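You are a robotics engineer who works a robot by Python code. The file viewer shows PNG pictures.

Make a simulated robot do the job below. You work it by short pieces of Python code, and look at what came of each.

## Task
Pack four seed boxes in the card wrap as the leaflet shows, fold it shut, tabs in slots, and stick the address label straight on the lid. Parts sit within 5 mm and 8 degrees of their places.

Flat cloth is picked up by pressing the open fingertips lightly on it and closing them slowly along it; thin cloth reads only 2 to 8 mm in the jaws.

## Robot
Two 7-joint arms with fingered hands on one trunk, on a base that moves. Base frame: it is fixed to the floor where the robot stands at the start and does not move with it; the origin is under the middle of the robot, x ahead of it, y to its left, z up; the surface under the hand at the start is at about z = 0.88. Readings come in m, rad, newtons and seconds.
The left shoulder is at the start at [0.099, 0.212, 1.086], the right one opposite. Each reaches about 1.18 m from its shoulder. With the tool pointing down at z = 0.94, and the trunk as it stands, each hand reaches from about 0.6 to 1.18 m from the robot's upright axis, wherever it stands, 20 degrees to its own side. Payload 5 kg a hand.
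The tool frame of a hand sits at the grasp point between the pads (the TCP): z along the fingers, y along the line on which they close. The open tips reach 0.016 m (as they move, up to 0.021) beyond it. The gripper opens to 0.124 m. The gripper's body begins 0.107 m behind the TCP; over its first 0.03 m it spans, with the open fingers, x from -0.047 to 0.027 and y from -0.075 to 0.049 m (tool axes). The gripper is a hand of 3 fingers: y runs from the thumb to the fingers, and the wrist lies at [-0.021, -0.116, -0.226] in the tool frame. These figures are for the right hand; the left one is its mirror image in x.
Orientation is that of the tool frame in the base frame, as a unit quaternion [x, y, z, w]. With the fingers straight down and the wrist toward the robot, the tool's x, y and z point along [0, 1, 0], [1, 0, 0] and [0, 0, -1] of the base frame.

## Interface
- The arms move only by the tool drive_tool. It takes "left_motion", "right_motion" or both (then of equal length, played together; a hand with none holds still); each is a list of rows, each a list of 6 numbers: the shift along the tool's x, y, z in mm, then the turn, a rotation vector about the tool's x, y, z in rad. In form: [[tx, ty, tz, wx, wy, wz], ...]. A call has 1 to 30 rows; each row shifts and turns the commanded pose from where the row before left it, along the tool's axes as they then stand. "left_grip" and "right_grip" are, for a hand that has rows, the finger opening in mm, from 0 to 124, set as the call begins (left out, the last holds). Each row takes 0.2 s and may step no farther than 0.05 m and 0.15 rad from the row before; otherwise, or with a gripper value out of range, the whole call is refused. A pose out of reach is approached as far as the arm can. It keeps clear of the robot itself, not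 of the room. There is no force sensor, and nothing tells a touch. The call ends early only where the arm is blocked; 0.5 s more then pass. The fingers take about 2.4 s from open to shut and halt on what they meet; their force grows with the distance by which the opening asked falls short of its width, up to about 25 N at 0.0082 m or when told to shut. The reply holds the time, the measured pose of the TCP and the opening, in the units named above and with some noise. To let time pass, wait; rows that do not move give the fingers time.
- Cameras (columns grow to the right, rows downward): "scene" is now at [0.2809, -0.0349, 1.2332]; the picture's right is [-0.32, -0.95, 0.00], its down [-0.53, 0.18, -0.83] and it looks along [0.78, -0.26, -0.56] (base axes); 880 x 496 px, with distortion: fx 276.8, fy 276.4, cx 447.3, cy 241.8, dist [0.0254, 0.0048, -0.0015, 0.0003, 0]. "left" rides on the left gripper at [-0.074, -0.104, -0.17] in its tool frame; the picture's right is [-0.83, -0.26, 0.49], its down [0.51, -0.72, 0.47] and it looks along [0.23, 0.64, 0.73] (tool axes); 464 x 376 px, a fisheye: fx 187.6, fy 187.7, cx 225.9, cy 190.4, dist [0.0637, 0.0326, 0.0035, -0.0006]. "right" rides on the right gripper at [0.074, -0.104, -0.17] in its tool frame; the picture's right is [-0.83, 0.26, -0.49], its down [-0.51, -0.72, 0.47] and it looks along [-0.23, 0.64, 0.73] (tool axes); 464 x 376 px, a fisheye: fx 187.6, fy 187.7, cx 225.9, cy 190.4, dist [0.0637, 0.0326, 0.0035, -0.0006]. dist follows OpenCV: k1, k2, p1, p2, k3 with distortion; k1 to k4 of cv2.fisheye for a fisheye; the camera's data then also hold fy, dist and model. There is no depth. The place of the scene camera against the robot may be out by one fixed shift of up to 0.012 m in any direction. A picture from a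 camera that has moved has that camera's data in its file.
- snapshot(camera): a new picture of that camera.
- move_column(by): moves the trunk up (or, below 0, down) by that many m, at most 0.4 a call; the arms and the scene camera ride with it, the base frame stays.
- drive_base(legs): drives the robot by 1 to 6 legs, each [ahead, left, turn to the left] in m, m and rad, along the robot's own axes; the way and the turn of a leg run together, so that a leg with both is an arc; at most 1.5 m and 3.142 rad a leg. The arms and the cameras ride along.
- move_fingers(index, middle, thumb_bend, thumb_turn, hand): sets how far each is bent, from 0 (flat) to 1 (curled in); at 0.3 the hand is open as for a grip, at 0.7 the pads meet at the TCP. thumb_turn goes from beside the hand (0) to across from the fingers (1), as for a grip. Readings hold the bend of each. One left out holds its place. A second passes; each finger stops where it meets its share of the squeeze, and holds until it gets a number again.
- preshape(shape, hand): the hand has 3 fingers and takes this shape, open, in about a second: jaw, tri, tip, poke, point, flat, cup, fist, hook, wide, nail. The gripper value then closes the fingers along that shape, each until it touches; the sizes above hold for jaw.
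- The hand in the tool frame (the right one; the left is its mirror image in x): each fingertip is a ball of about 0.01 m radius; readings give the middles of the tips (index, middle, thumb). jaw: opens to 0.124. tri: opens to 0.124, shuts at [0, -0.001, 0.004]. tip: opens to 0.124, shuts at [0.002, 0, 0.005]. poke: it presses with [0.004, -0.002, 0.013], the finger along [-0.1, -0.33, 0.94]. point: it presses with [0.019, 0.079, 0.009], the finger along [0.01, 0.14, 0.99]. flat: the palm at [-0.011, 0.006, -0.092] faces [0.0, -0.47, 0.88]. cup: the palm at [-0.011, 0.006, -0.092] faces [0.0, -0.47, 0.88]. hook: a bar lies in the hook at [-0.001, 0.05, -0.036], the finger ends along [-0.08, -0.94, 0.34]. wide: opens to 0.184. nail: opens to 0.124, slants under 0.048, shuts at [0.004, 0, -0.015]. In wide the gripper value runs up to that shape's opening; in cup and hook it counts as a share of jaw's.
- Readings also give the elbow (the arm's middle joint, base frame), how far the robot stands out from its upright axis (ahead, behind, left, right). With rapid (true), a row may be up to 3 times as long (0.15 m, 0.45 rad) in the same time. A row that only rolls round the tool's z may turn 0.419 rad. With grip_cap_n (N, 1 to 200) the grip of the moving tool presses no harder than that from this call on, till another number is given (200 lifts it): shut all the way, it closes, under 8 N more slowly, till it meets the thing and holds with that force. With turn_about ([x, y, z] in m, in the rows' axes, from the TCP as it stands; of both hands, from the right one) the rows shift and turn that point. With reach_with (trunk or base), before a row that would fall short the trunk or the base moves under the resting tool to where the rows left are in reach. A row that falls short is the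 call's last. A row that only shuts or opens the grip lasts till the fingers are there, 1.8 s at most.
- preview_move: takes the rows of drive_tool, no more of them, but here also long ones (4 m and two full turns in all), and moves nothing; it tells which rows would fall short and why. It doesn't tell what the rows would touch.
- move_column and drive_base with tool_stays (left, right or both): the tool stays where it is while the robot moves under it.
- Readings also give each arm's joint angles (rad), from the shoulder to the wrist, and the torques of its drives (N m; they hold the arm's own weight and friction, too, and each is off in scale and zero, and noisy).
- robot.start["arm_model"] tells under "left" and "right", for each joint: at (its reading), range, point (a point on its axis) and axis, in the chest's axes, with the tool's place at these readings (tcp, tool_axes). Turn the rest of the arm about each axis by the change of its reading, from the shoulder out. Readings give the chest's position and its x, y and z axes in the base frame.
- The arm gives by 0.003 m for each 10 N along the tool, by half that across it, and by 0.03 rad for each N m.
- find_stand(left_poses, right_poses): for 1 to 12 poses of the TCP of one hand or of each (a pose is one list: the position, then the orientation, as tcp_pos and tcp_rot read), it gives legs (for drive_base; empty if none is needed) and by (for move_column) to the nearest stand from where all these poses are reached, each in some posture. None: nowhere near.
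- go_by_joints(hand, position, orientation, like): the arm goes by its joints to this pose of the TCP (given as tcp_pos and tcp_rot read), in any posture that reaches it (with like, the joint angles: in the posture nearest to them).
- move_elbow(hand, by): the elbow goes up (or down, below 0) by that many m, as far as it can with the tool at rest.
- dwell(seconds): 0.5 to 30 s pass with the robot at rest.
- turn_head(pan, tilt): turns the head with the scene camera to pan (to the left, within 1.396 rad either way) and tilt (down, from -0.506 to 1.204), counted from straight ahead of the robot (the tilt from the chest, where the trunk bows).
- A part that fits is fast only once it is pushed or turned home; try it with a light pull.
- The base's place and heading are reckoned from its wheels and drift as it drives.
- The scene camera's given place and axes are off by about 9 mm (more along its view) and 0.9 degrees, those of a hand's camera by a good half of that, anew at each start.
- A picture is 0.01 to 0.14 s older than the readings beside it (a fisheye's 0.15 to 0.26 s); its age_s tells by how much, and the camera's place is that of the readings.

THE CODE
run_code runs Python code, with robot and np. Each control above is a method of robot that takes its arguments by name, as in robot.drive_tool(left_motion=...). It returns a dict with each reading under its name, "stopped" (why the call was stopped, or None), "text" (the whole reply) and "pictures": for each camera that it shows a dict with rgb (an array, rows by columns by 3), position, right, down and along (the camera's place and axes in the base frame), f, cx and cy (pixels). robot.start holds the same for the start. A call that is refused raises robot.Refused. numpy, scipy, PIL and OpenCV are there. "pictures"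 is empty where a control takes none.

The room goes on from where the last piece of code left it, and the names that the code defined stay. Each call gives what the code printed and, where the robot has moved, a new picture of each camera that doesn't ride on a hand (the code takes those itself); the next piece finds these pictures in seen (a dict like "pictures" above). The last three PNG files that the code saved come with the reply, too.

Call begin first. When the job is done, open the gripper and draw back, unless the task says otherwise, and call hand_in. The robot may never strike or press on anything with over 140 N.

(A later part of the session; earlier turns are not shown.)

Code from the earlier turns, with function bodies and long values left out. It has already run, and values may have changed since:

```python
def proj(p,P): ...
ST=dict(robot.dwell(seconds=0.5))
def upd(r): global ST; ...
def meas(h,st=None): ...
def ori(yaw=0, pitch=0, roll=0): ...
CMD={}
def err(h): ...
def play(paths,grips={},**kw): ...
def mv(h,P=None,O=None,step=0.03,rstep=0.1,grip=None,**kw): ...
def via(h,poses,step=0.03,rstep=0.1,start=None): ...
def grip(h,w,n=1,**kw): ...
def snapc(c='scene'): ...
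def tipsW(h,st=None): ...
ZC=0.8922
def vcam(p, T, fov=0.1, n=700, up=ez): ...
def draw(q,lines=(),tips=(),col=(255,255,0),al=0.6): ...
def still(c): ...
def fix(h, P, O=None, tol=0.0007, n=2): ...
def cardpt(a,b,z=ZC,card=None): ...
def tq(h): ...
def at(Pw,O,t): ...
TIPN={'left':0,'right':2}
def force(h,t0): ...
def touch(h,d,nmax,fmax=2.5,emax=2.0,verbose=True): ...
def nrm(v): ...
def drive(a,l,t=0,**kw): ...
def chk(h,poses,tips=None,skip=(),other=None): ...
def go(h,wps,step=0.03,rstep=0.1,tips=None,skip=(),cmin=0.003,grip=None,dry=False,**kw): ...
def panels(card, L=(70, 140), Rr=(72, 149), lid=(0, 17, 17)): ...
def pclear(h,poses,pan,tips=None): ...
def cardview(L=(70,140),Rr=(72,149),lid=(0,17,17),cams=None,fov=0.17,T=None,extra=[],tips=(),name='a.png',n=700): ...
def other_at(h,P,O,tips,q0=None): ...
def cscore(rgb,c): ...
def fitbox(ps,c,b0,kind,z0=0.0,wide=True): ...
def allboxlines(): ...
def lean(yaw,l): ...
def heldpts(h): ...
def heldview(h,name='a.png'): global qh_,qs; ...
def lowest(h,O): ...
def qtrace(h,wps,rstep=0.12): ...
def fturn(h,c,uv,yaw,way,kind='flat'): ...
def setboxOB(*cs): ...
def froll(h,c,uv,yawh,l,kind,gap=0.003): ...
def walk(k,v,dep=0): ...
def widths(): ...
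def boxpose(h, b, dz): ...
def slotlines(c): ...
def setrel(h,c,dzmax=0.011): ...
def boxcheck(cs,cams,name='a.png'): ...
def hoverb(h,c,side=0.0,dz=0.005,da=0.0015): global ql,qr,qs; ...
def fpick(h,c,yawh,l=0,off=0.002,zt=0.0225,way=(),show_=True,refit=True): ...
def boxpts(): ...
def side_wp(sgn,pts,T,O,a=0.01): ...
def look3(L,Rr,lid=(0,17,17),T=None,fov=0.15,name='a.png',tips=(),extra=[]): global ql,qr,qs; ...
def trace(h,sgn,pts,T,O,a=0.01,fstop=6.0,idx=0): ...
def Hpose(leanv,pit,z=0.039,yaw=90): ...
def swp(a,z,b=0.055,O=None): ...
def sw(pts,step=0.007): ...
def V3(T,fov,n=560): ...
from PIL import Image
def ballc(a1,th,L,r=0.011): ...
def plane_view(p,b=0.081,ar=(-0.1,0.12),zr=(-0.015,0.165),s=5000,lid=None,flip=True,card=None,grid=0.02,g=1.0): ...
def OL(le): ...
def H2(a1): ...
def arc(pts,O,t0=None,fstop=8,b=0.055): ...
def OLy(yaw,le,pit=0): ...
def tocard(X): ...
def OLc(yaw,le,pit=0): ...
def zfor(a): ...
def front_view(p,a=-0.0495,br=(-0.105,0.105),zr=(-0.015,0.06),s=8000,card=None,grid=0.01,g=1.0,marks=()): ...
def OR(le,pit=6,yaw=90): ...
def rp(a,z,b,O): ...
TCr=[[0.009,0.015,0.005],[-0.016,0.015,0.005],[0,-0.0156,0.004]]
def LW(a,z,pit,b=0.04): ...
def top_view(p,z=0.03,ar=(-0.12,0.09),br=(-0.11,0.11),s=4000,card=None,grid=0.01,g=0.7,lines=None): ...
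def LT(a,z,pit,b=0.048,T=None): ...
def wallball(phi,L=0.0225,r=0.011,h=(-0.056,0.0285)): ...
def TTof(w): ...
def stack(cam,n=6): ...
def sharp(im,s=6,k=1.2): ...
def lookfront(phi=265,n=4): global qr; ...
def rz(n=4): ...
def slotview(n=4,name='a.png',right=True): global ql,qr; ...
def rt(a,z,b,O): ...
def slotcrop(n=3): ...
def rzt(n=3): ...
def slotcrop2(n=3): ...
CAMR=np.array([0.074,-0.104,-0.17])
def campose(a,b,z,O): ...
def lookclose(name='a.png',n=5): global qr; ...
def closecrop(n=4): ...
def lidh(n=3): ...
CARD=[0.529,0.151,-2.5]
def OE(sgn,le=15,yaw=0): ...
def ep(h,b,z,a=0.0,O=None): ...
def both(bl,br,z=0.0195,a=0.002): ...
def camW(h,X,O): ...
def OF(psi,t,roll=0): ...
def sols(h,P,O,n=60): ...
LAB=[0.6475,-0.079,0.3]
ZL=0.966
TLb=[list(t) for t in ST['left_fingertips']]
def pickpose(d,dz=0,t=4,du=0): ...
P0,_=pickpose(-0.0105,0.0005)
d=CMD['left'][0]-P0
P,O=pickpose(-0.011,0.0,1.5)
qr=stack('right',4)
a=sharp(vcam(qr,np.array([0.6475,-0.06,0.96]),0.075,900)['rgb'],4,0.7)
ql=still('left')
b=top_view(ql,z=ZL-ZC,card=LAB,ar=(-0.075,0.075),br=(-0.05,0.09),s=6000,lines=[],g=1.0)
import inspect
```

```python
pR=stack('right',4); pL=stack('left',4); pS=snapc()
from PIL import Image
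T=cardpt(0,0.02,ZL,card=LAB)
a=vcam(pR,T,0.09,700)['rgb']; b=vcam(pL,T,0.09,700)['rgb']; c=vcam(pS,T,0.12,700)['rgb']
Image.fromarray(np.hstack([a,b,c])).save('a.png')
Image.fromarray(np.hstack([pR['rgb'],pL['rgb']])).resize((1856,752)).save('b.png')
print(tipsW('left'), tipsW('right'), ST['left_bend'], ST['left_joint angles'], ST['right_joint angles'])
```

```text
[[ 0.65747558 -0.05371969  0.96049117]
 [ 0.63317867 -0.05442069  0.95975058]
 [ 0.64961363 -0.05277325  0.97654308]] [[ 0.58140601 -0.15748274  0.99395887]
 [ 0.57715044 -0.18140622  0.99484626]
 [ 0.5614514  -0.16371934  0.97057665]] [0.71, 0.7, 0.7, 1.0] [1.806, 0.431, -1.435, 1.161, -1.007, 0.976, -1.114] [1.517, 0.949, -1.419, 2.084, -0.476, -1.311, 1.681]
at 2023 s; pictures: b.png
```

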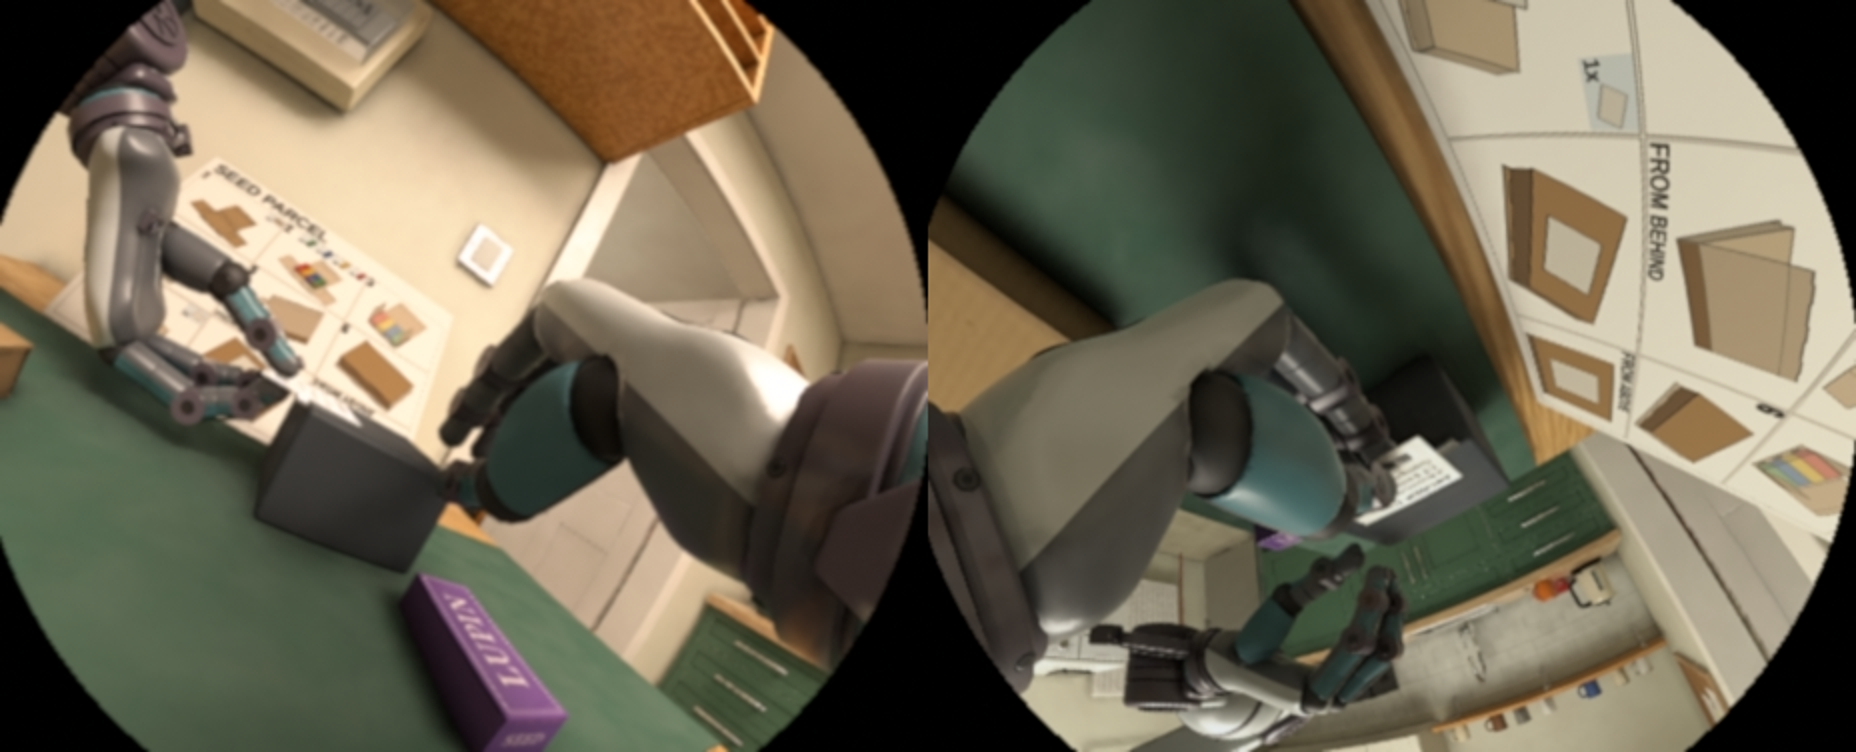

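View a.png

```text
The path a.png is not an absolute path, it should start with `/`. Maybe you meant /a.png?
```

```python
import os; print(os.getcwd())
Image.fromarray(np.hstack([a,b,c])).save('c.png')
```

```text
/workdir/runs/start0
at 2023 s; pictures: none, as the robot has not moved
```

View /workdir/runs/start0/a.png

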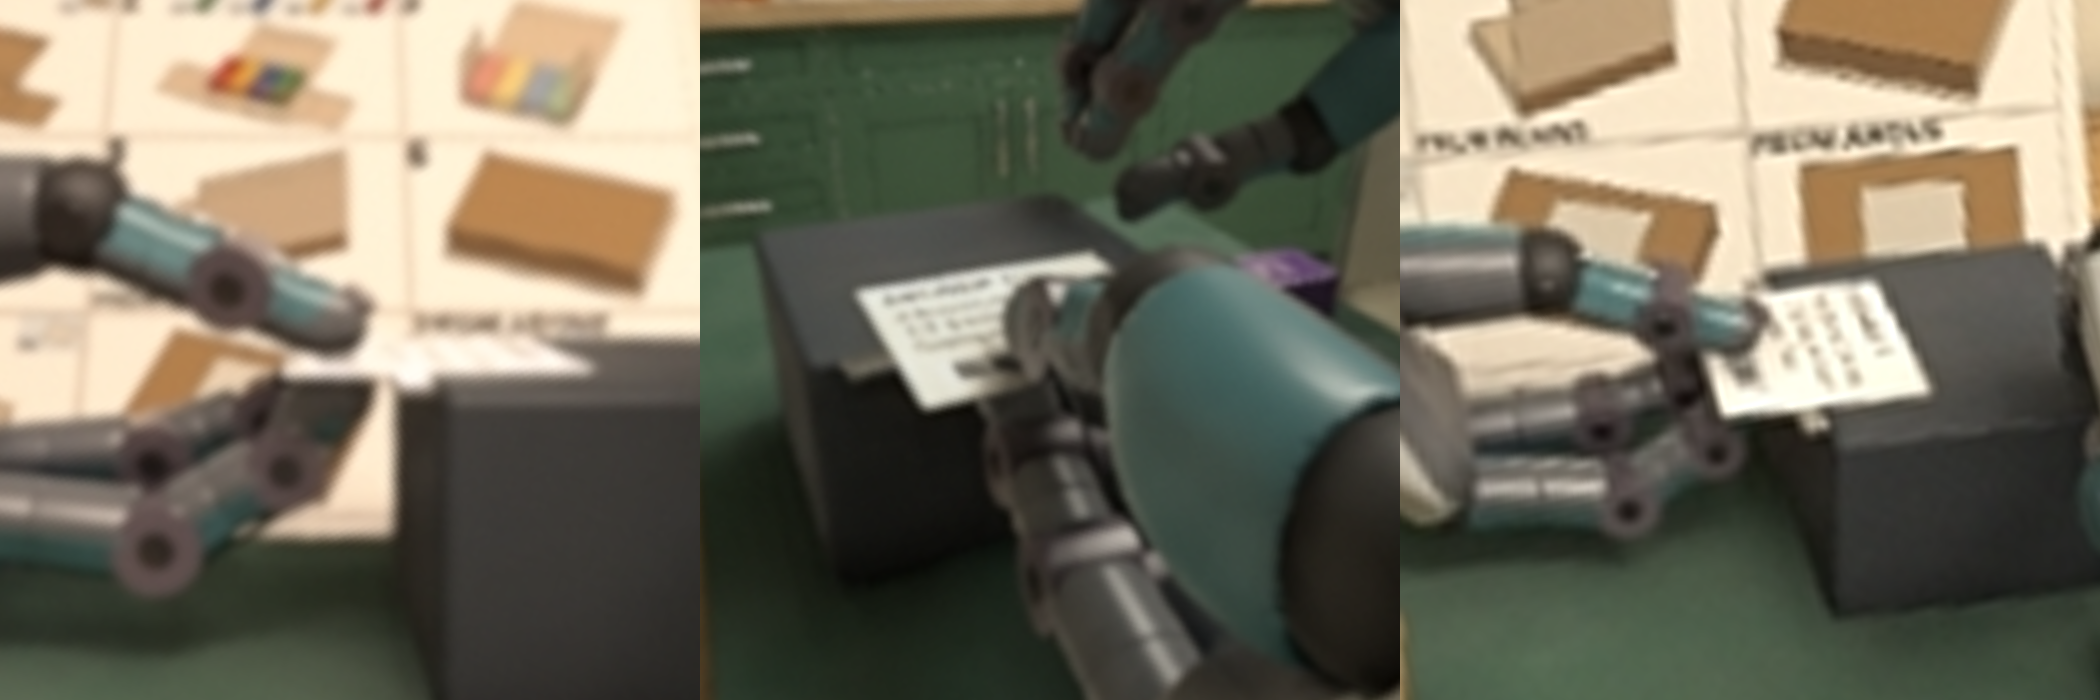

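```python
TIPN['left']=2
t0=tq('left'); P0,O0=CMD['left']
def lab3(name='a.png',T=None,n=620,fov=(0.09,0.09,0.12),k=3):
    pR=stack('right',k); pL=stack('left',k); pS=snapc()
    T=tipsW('left')[2]+meas('left')[1]@np.array([0,0.01,0.025]) if T is None else T
    Image.fromarray(np.hstack([vcam(p,T,f,n)['rgb'] for p,f in zip((pR,pL,pS),fov)])).save(name)
    return pR,pL,pS
for k in range(4):
    mv('left',CMD['left'][0]+np.array([0,0.002,0.0003]))
    print(np.round(tipsW('left')[2],4),np.round(err('left')[0],1),np.round(force('left',t0),1),ST['left_bend'],ST['left_gripper_width'])
_=lab3(T=T)
```

```text
[ 0.6495 -0.0526  0.9766] [-0.7 -2.1  1.3] [ 1.4 -2.4 -0.7] [0.71, 0.7, 0.7, 1.0] 0.0
[ 0.6499 -0.0523  0.9772] [-0.3 -3.8  1.6] [ 0.3 -4.9 -0.4] [0.7, 0.7, 0.7, 1.0] 0.0
[ 0.6499 -0.0521  0.9772] [-0.2 -5.6  1.3] [ 1.6 -7.5 -1.1] [0.7, 0.7, 0.7, 1.0] 0.0
[ 0.6497 -0.0517  0.9758] [-1.  -6.8  0.4] [ 0.9 -8.  -2.1] [0.7, 0.7, 0.7, 1.0] 0.0
at 2025 s; pictures: scene, a.png
```

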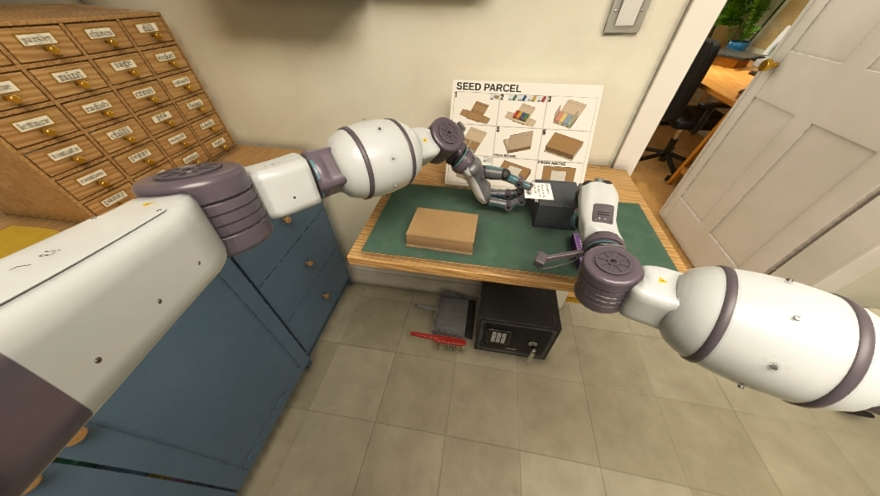

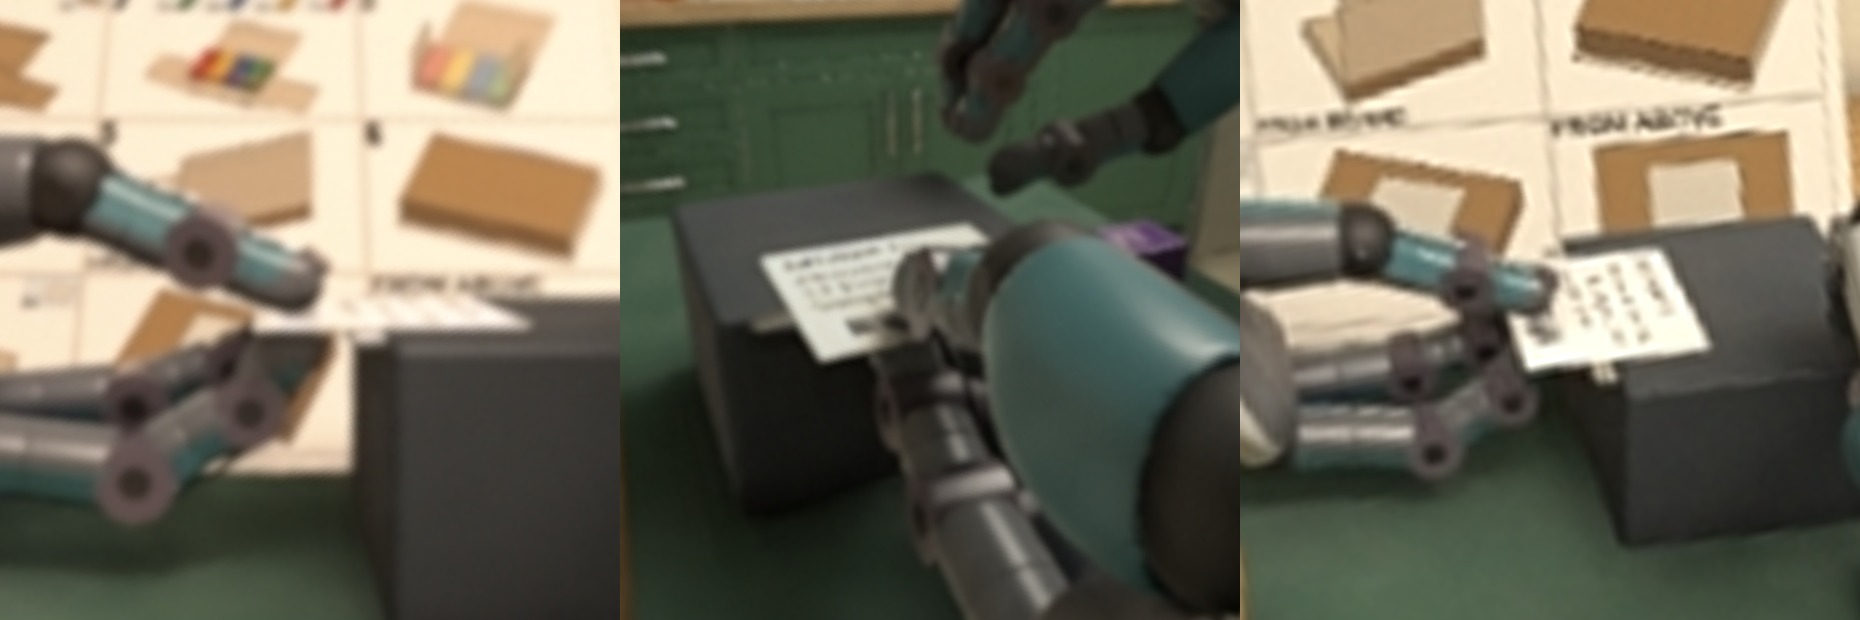

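```python
mv('left',P0+np.array([0,0.001,0]),O0,step=0.004)
print(np.round(tipsW('left')[2],4),np.round(err('left')[0],1),np.round(force('left',t0),1),ST['left_bend'],ST['left_gripper_width'])
for k in range(4):
    mv('left',CMD['left'][0]+np.array([0,0.0,0.002]))
    print(np.round(tipsW('left')[2],4),np.round(err('left')[0],1),np.round(force('left',t0),1),ST['left_bend'],ST['left_gripper_width'])
_=lab3(T=T)
```

```text
[ 0.6496 -0.05    0.9755] [-1.1  1.9  1.3] [-1.1  0.4 -0.6] [0.7, 0.7, 0.7, 1.0] 0.0
[ 0.6514 -0.053   0.9774] [ 0.7 -1.1  1.2] [-1.   0.3 -2.7] [0.7, 0.7, 0.7, 1.0] 0.0
[ 0.6517 -0.0515  0.9782] [ 1.   0.4 -0. ] [-0.9  1.1 -2.8] [0.7, 0.71, 0.7, 1.0] 0.0
[ 0.6504 -0.0523  0.9794] [-0.3 -0.4 -0.8] [-0.3  0.2 -3. ] [0.7, 0.71, 0.7, 1.0] 0.0
[ 0.6506 -0.0524  0.9811] [-0.1 -0.5 -1.1] [-0.3 -0.  -3.3] [0.7, 0.71, 0.7, 1.0] 0.0
at 2029 s; pictures: scene, a.png
```

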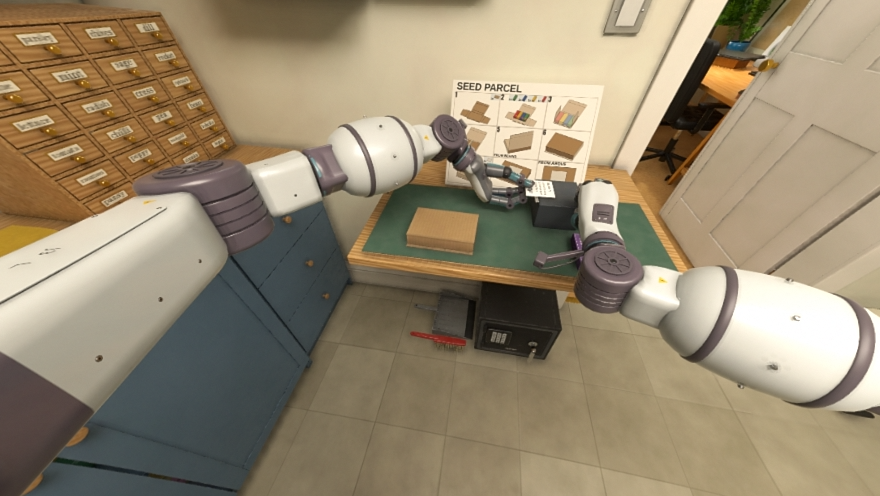

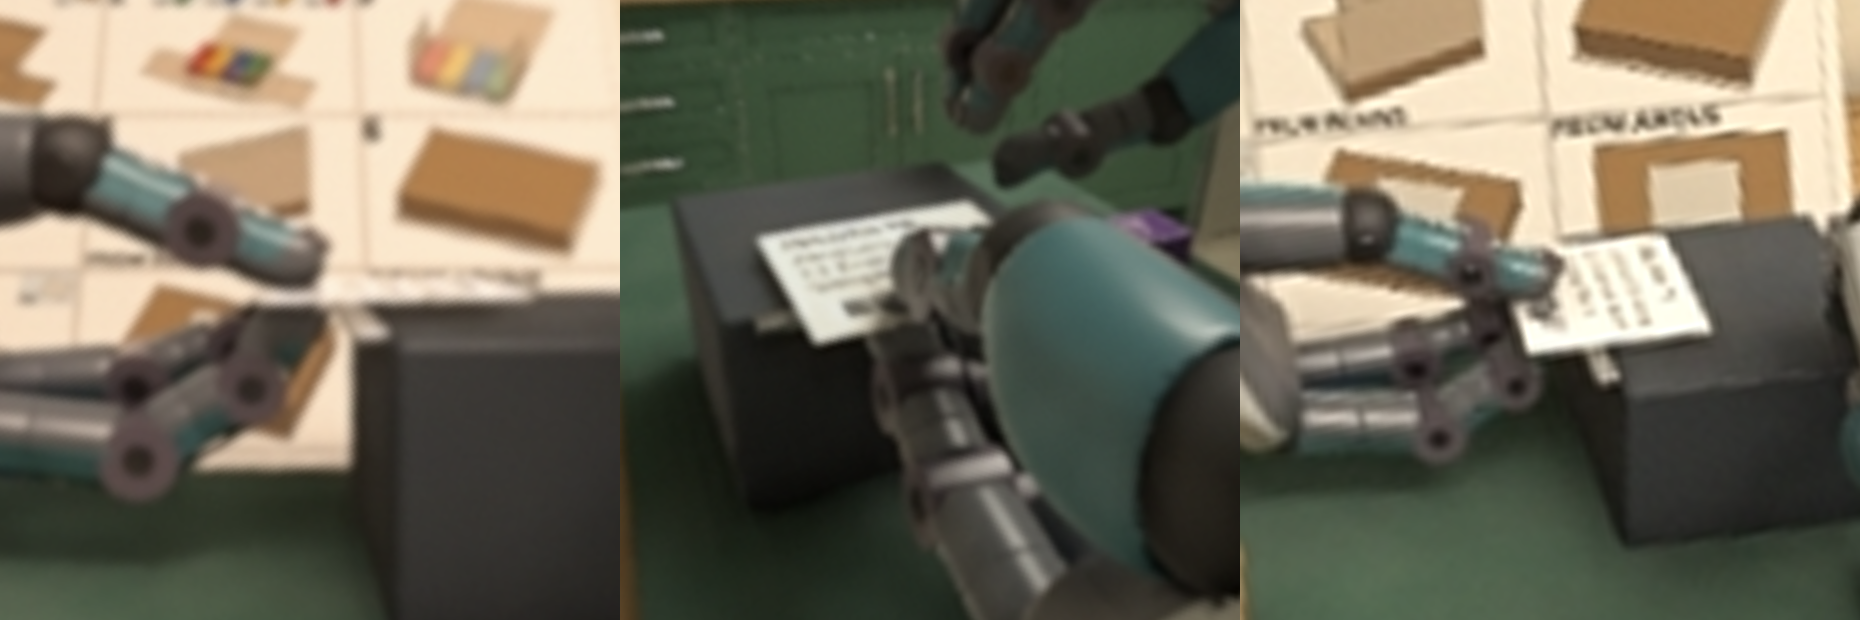

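```python
for k in range(5):
    mv('left',CMD['left'][0]+np.array([0,0.001,0.004]))
    print(np.round(tipsW('left')[2],4),np.round(err('left')[0],1),np.round(force('left',t0),1),ST['left_bend'],ST['left_gripper_width'])
ps1=lab3(T=T+np.array([0,0,0.02]))
```

```text
[ 0.6502 -0.0508  0.9858] [-0.5  0.1 -0.4] [-0.3  0.4 -3.1] [0.7, 0.71, 0.7, 1.0] 0.0
[ 0.6517 -0.0494  0.9895] [-0.3  0.4 -0.3] [-0.8  1.3 -2. ] [0.7, 0.71, 0.7, 1.0] 0.0
[ 0.6518 -0.0484  0.9942] [-0.1  0.4  0.4] [-0.7  1.  -2.5] [0.7, 0.71, 0.7, 1.0] 0.0
[ 0.6516 -0.047   0.9974] [-0.4  0.8 -0.4] [-0.8  1.  -2.3] [0.7, 0.71, 0.7, 1.0] 0.0
[ 0.6509 -0.0443  1.0011] [-1.1  2.5 -0.7] [-0.8  0.8 -2.7] [0.7, 0.71, 0.7, 1.0] 0.0
at 2031 s; pictures: scene, a.png
```

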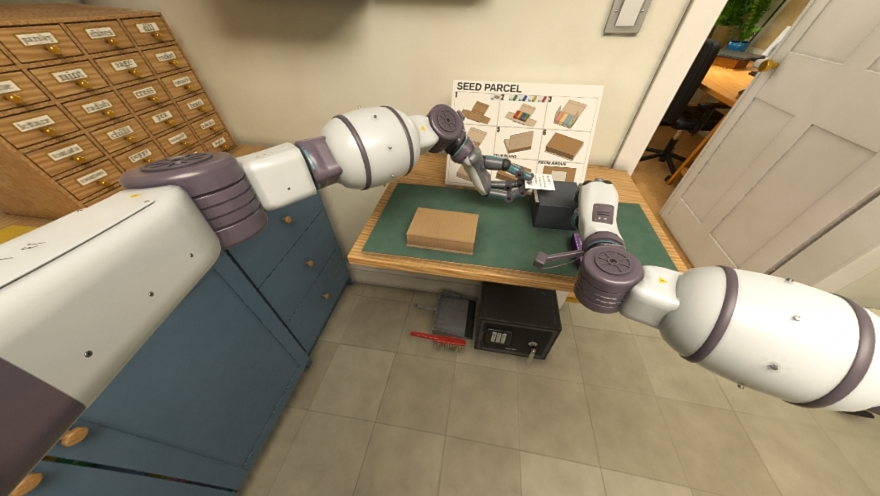

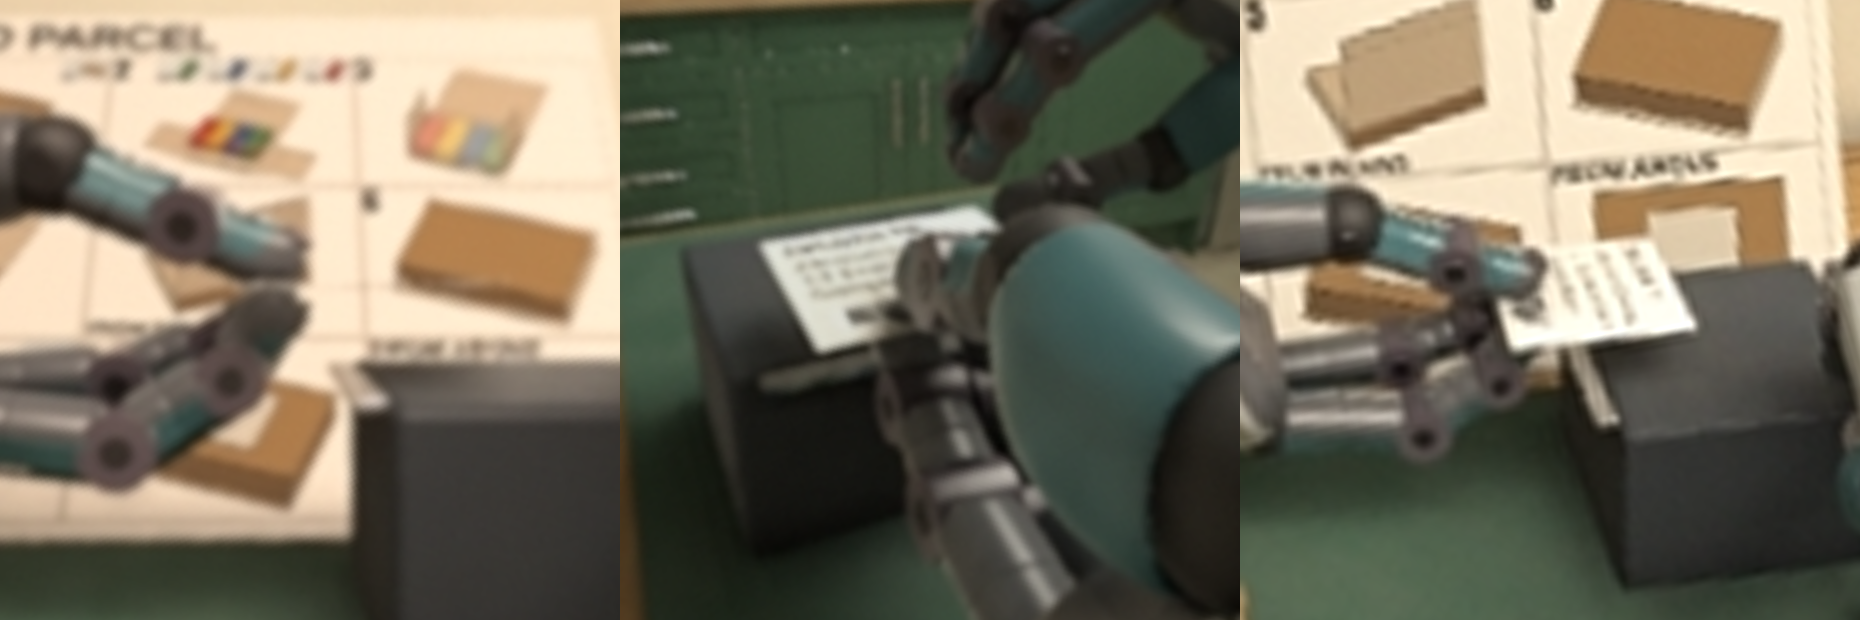

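```python
P,O=CMD['right']
go('right',[(P+np.array([-0.03,-0.01,0.03]),O),(P+np.array([-0.04,-0.03,0.10]),O)],tips=TCr,skip=('label',),dry=True)
```

```text
right OK ik 0.0000 marg 0.25 {'disp': 0.033} [ 1.61  1.08 -1.35  2.27 -0.31 -1.33  1.58]
at 2031 s; pictures: none, as the robot has not moved
```

```python
go('right',[(P+np.array([-0.03,-0.01,0.03]),O),(P+np.array([-0.04,-0.03,0.10]),O)],tips=TCr,skip=('label',))
upd(robot.dwell(seconds=0.5))
pL=stack('left',8); pS=stack('scene',6)
PL,OL=meas('left')
# expected label corners in the tool frame, from the pick pose
Pp,Op=np.array([0.64976466,-0.05025759,0.9676]),OF(-89.7,1.5)
Ct=np.array([Op.T@(cardpt(sa*0.0385,sb*0.0355,ZL+0.001,card=LAB)-Pp) for sa,sb in [(1,1),(1,-1),(-1,-1),(-1,1)]])
print(np.round(Ct,4))
Cw=PL+Ct@OL.T
qL=vcam(pL,Cw.mean(0),0.06,900); qS=vcam(pS,Cw.mean(0),0.07,900)
cl=lambda C:[np.vstack([C,C[:1]])]
Image.fromarray(np.hstack([draw(qL,cl(Cw),col=(255,0,0)),draw(qS,cl(Cw),col=(255,0,0))])).save('a.png')
print(np.round(proj(qL,Cw)),np.round(proj(qS,Cw)))
```

```text
right OK ik 0.0000 marg 0.25 {'disp': 0.033} [ 1.61  1.08 -1.35  2.27 -0.31 -1.33  1.58]
[[-0.0361  0.0008 -0.0068]
 [-0.0361 -0.0011  0.0642]
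 [ 0.0409 -0.0011  0.0642]
 [ 0.0409  0.0008 -0.0068]]
[[246. 642.]
 [106. 395.]
 [590. 318.]
 [847. 514.]] [[182. 361.]
 [609. 313.]
 [737. 546.]
 [273. 602.]]
at 2034 s; pictures: scene, a.png
```

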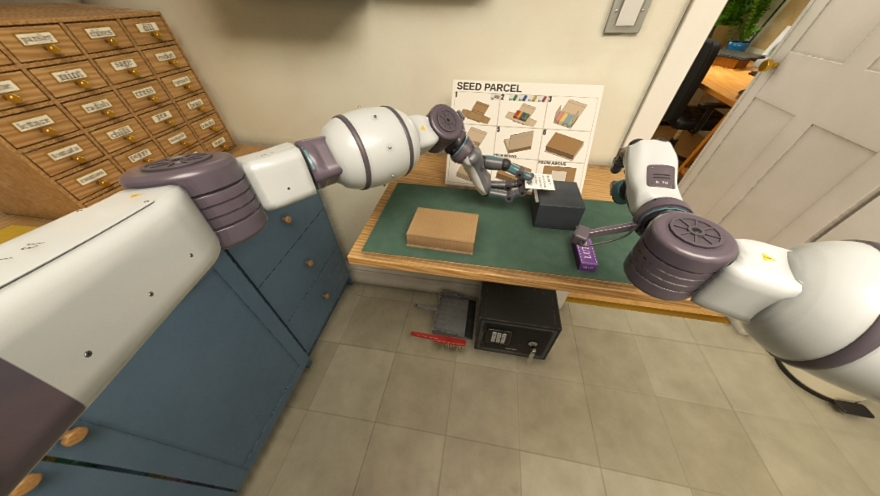

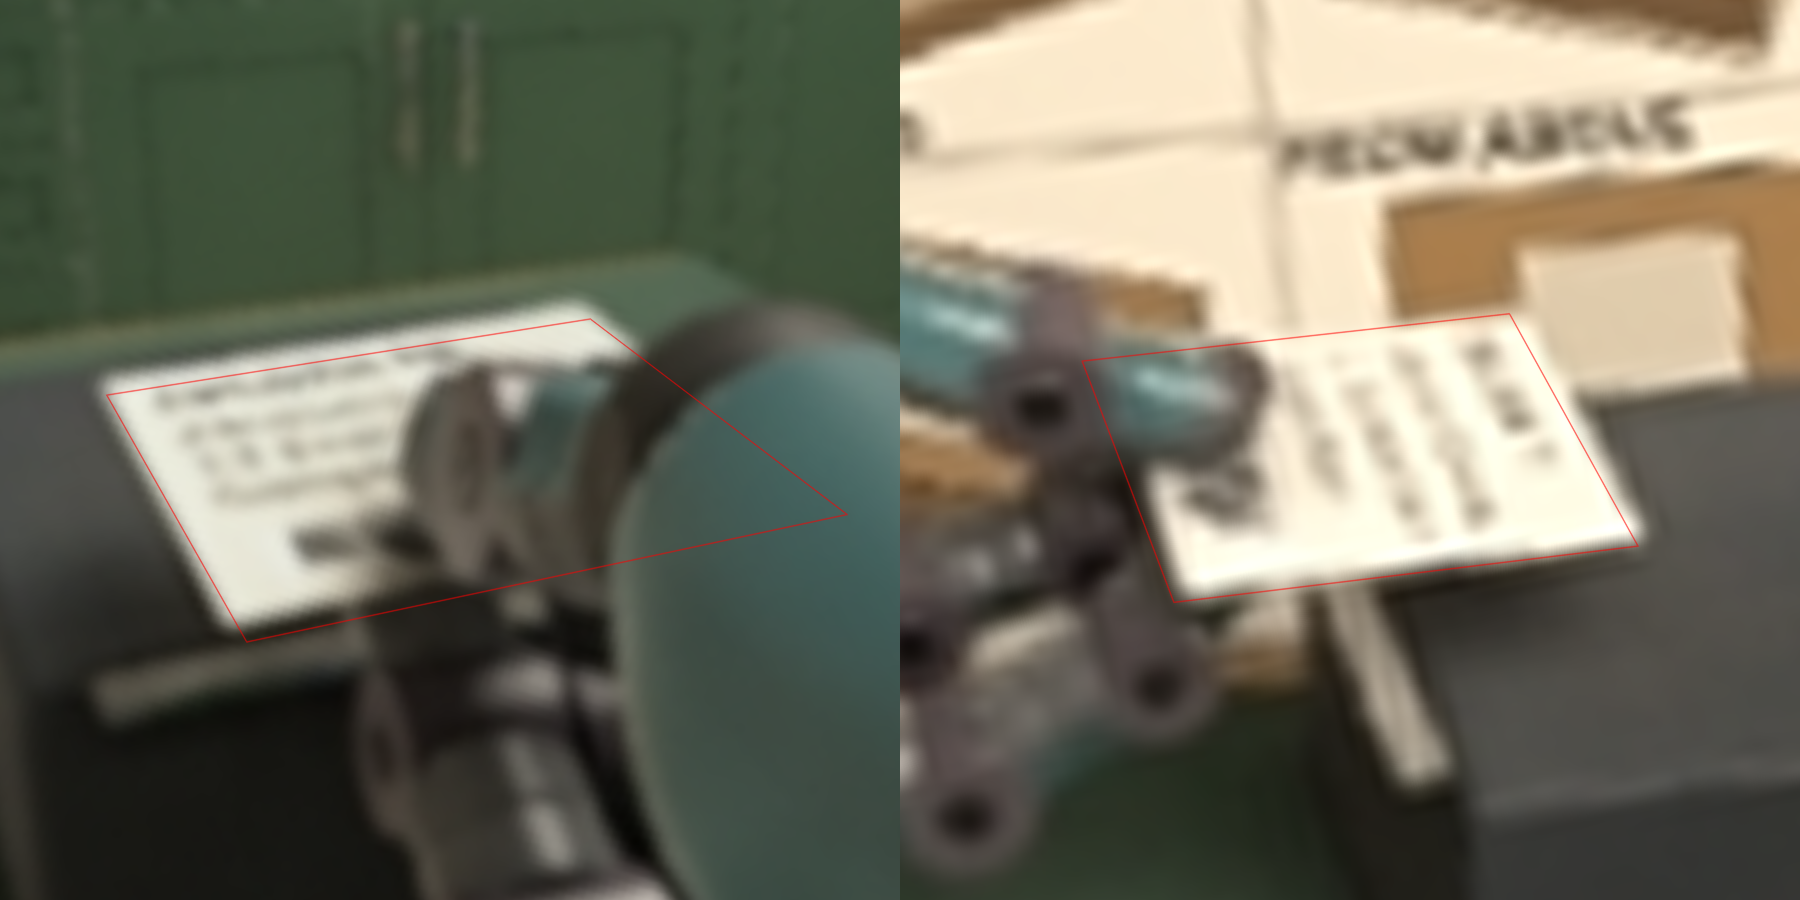

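```python
FE=np.array([0.0024,-0.003,0.064])
def labpose(a,b,h,t=32,psi=None,roll=0): return at(cardpt(a,b,ZC+0.030+h),OF(CARD[2] if psi is None else psi,t,roll),FE)
P,O=CMD['left']
wps=[(P+np.array([-0.01,0.03,0.04]),OF(-88,8)),(np.array([0.58,0.05,1.05]),OF(-45,20)),labpose(0.0365,0,0.05)]
TLc=ST['left_fingertips']
poses=via('left',wps,0.015,0.05)
ok=go('left',wps,0.015,0.05,skip=('label',),dry=True)
pclear('left',poses,panels(CARD,(88,180),(88,180),(90,180,270)))
qtrace('left',poses)
```

```text
left OK ik 0.0000 marg 0.51 {'disp': 0.032} [ 2.31  0.68 -1.89  2.   -1.83  1.24  1.34]
  panels {}
min|q6| 0.82 err 0.0000 marg 0.51 [ 2.31  0.68 -1.89  2.   -1.83  1.24  1.34]
at 2034 s; pictures: none, as the robot has not moved
```

```python
go('left',wps,0.012,0.04,skip=('label',))
upd(robot.dwell(seconds=0.5))
print(err('left'),ST['left_joint angles'],ST['left_bend'],ST['left_gripper_width'])
pL=stack('left',6); pS=stack('scene',4)
PL,OL=meas('left'); Cw=PL+Ct@OL.T
def lidC(z=0.030): return np.array([cardpt(a,b,ZC+z) for a,b in [(0.057,0.082),(0.057,-0.082),(-0.055,-0.082),(-0.055,0.082)]])
qL=vcam(pL,Cw.mean(0)-[0,0,0.03],0.14,900); qS=vcam(pS,Cw.mean(0)-[0,0,0.03],0.14,900)
Image.fromarray(np.hstack([draw(qL,cl(Cw)+cl(lidC()),col=(255,0,0)),draw(qS,cl(Cw)+cl(lidC()),col=(255,0,0))])).save('a.png')
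```

```text
left OK ik 0.0002 marg 0.51 {'disp': 0.03} [ 2.3   0.68 -1.89  2.   -1.83  1.24  1.34]
(array([ 0.4, -1.2, -0.6]), array([-0.06,  0.02, -0.53])) [2.323, 0.672, -1.908, 2.002, -1.817, 1.23, 1.339] [0.7, 0.71, 0.7, 1.0] 0.0
at 2044 s; pictures: scene, a.png
```

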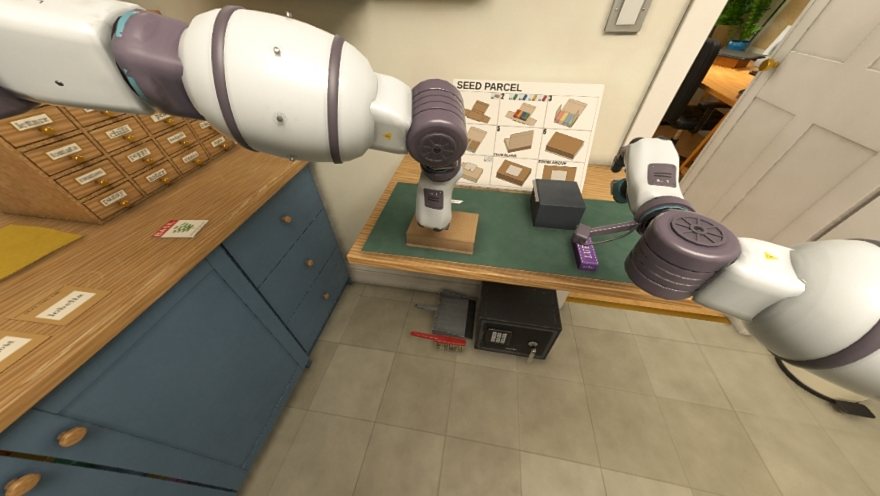

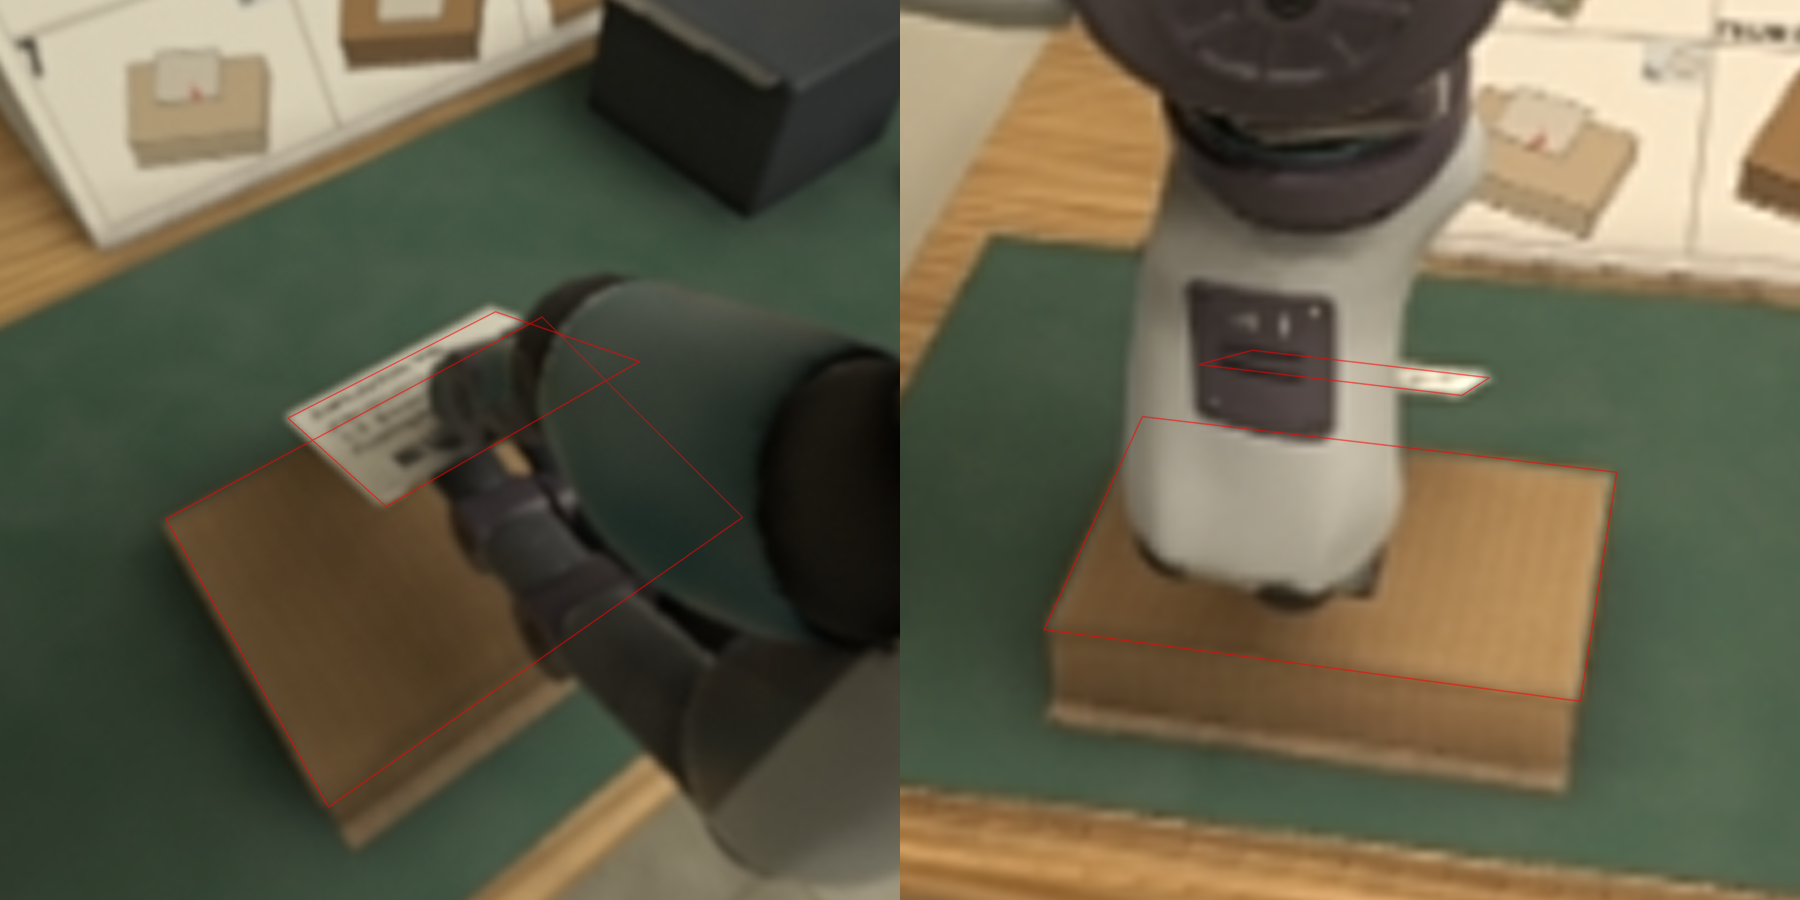

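```python
r=upd(robot.preshape(shape='poke',hand='right'))
print(ST['right_fingertips'],ST['right_bend'],ST['right_gripper_width'])
TPK=np.array(ST['right_fingertips'])
pR=still('right'); pS=stack('scene',3); pL=stack('left',3)
Tt=tipsW('right').mean(0)
Image.fromarray(np.hstack([draw(vcam(pR,Tt,0.1,620),tips=('right',)),draw(vcam(pS,Tt,0.12,620),tips=('right',)),draw(vcam(pL,Tt,0.12,620),tips=('right',))])).save('a.png')
for le in (0,-15,-30):
  for pit in (10,25,40):
    for yaw in (90,70):
        O=OR(le,pit,yaw); pose=at(cardpt(0.032,0,ZC+0.045),O,TPK[0])
        print(le,pit,yaw,end=' '); qtrace('right',[(pose[0]+[0,-0.05,0.12],O),pose])
```

```text
[[0.0041, 0.0084, 0.0052], [-0.0129, -0.0034, -0.0551], [0.0136, -0.0008, -0.0461]] [0.68, 0.92, 1.0, 0.95] 0.0
0 10 90 min|q6| 1.41 err 0.0958 marg 0.00 [ 0.8  -0.4  -0.26  1.91 -0.37 -1.55  3.  ]
0 10 70 min|q6| 1.11 err 0.0000 marg 0.25 [ 2.27  0.03 -2.08  1.61  1.08 -1.37 -1.03]
0 25 90 min|q6| 1.43 err 0.1039 marg 0.00 [ 0.96 -0.4  -0.22  1.81 -0.36 -1.86  3.  ]
0 25 70 min|q6| 0.90 err 0.0000 marg 0.25 [ 2.33  0.05 -2.09  1.54  1.41 -1.22 -1.22]
0 40 90 min|q6| 1.45 err 0.1216 marg 0.00 [ 1.08 -0.4  -0.16  1.67 -0.35 -2.01  3.  ]
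0 40 70 min|q6| 0.64 err 0.0000 marg 0.25 [ 2.36  0.07 -2.1   1.42  1.75 -1.15 -1.49]
-15 10 90 min|q6| 1.43 err 0.1040 marg 0.00 [ 0.96 -0.4  -0.22  1.81 -0.36 -1.86  3.  ]
-15 10 70 min|q6| 0.92 err 0.0000 marg 0.25 [ 2.32  0.02 -2.08  1.5   1.42 -1.29 -1.28]
-15 25 90 min|q6| 1.45 err 0.1217 marg 0.00 [ 1.08 -0.4  -0.16  1.67 -0.34 -2.01  3.  ]
-15 25 70 min|q6| 0.68 err 0.0000 marg 0.25 [ 2.33  0.04 -2.08  1.37  1.74 -1.26 -1.52]
-15 40 90 min|q6| 1.47 err 0.1727 marg 0.00 [ 1.16 -0.4  -0.09  1.48 -0.31 -2.01  3.  ]
-15 40 70 min|q6| 0.39 err 0.0001 marg 0.25 [ 2.31  0.03 -2.08  1.19  2.04 -1.32 -1.75]
-30 10 90 min|q6| 1.45 err 0.1219 marg 0.00 [ 1.08 -0.4  -0.16  1.67 -0.34 -2.01  3.  ]
-30 10 70 min|q6| 1.45 err 0.1803 marg 0.00 [ 1.06 -0.4  -0.22  1.68 -0.59 -2.01  3.  ]
-30 25 90 min|q6| 1.47 err 0.1728 marg 0.00 [ 1.16 -0.4  -0.09  1.48 -0.31 -2.01  3.  ]
-30 25 70 min|q6| 0.45 err 0.0001 marg 0.25 [ 2.29 -0.01 -2.06  1.14  2.   -1.41 -1.78]
-30 40 90 min|q6| 1.48 err 0.1855 marg 0.00 [ 2.23 -0.4   2.57  0.56 -2.29 -1.77  3.  ]
-30 40 70 min|q6| 0.06 err 0.0002 marg 0.00 [ 2.4  -0.21 -2.57  0.89 -0.37  1.42  0.97]
at 2047 s; pictures: scene, a.png
```

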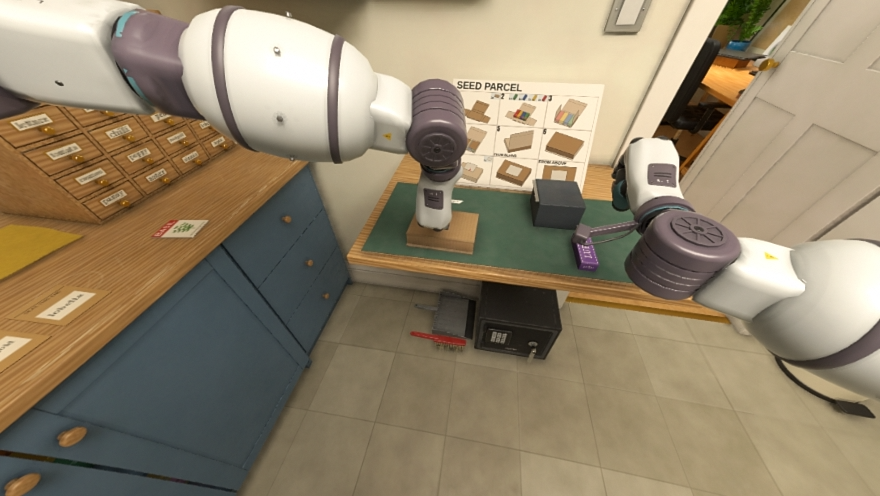

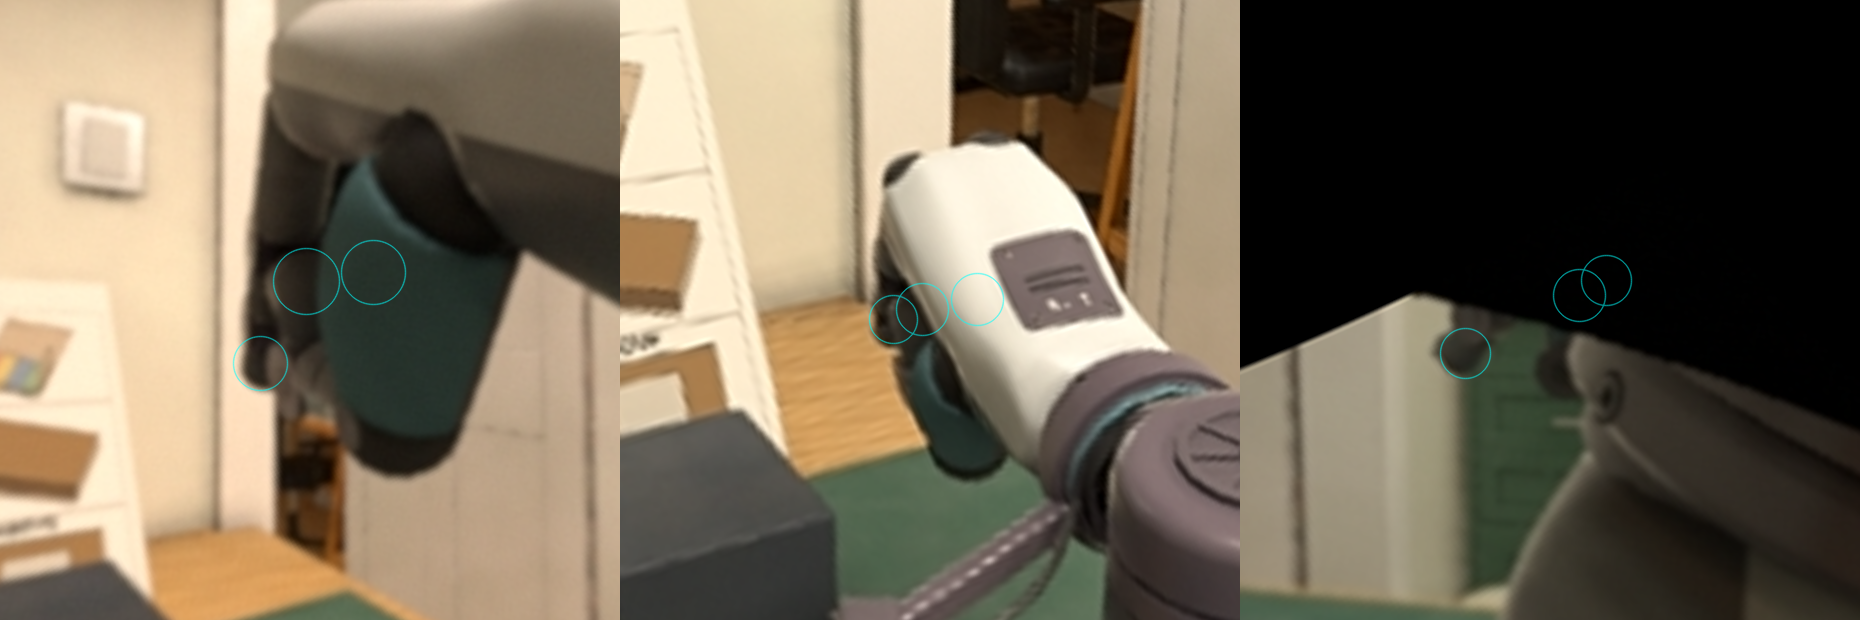

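```python
TIPN['right']=0
def rk(a,b,z,O): return at(cardpt(a,b,ZC+z),O,TPK[0])
P,O=CMD['right']
OV=OR(-15,5,70)
wv=[(np.array([0.60,-0.10,1.07]),ori(20,25)),(np.array([0.63,0.03,1.04]),OR(-5,10,55)),rk(0.10,-0.01,0.075,OV)]
qtrace('right',wv)
go('right',wv,0.025,0.08,skip=('label',),dry=True)
print(tocard(wv[-1][0]+OV@CAMR))
```

```text
min|q6| 1.06 err 0.0000 marg 0.25 [ 2.18  0.07 -1.9   1.36  1.2  -1.43 -1.43]
right REFUSED ik 0.0000 marg 0.25 {'other': -0.064} [ 2.18  0.07 -1.89  1.36  1.2  -1.44 -1.43]
[-0.0355 -0.0214  0.2474]
at 2047 s; pictures: none, as the robot has not moved
```

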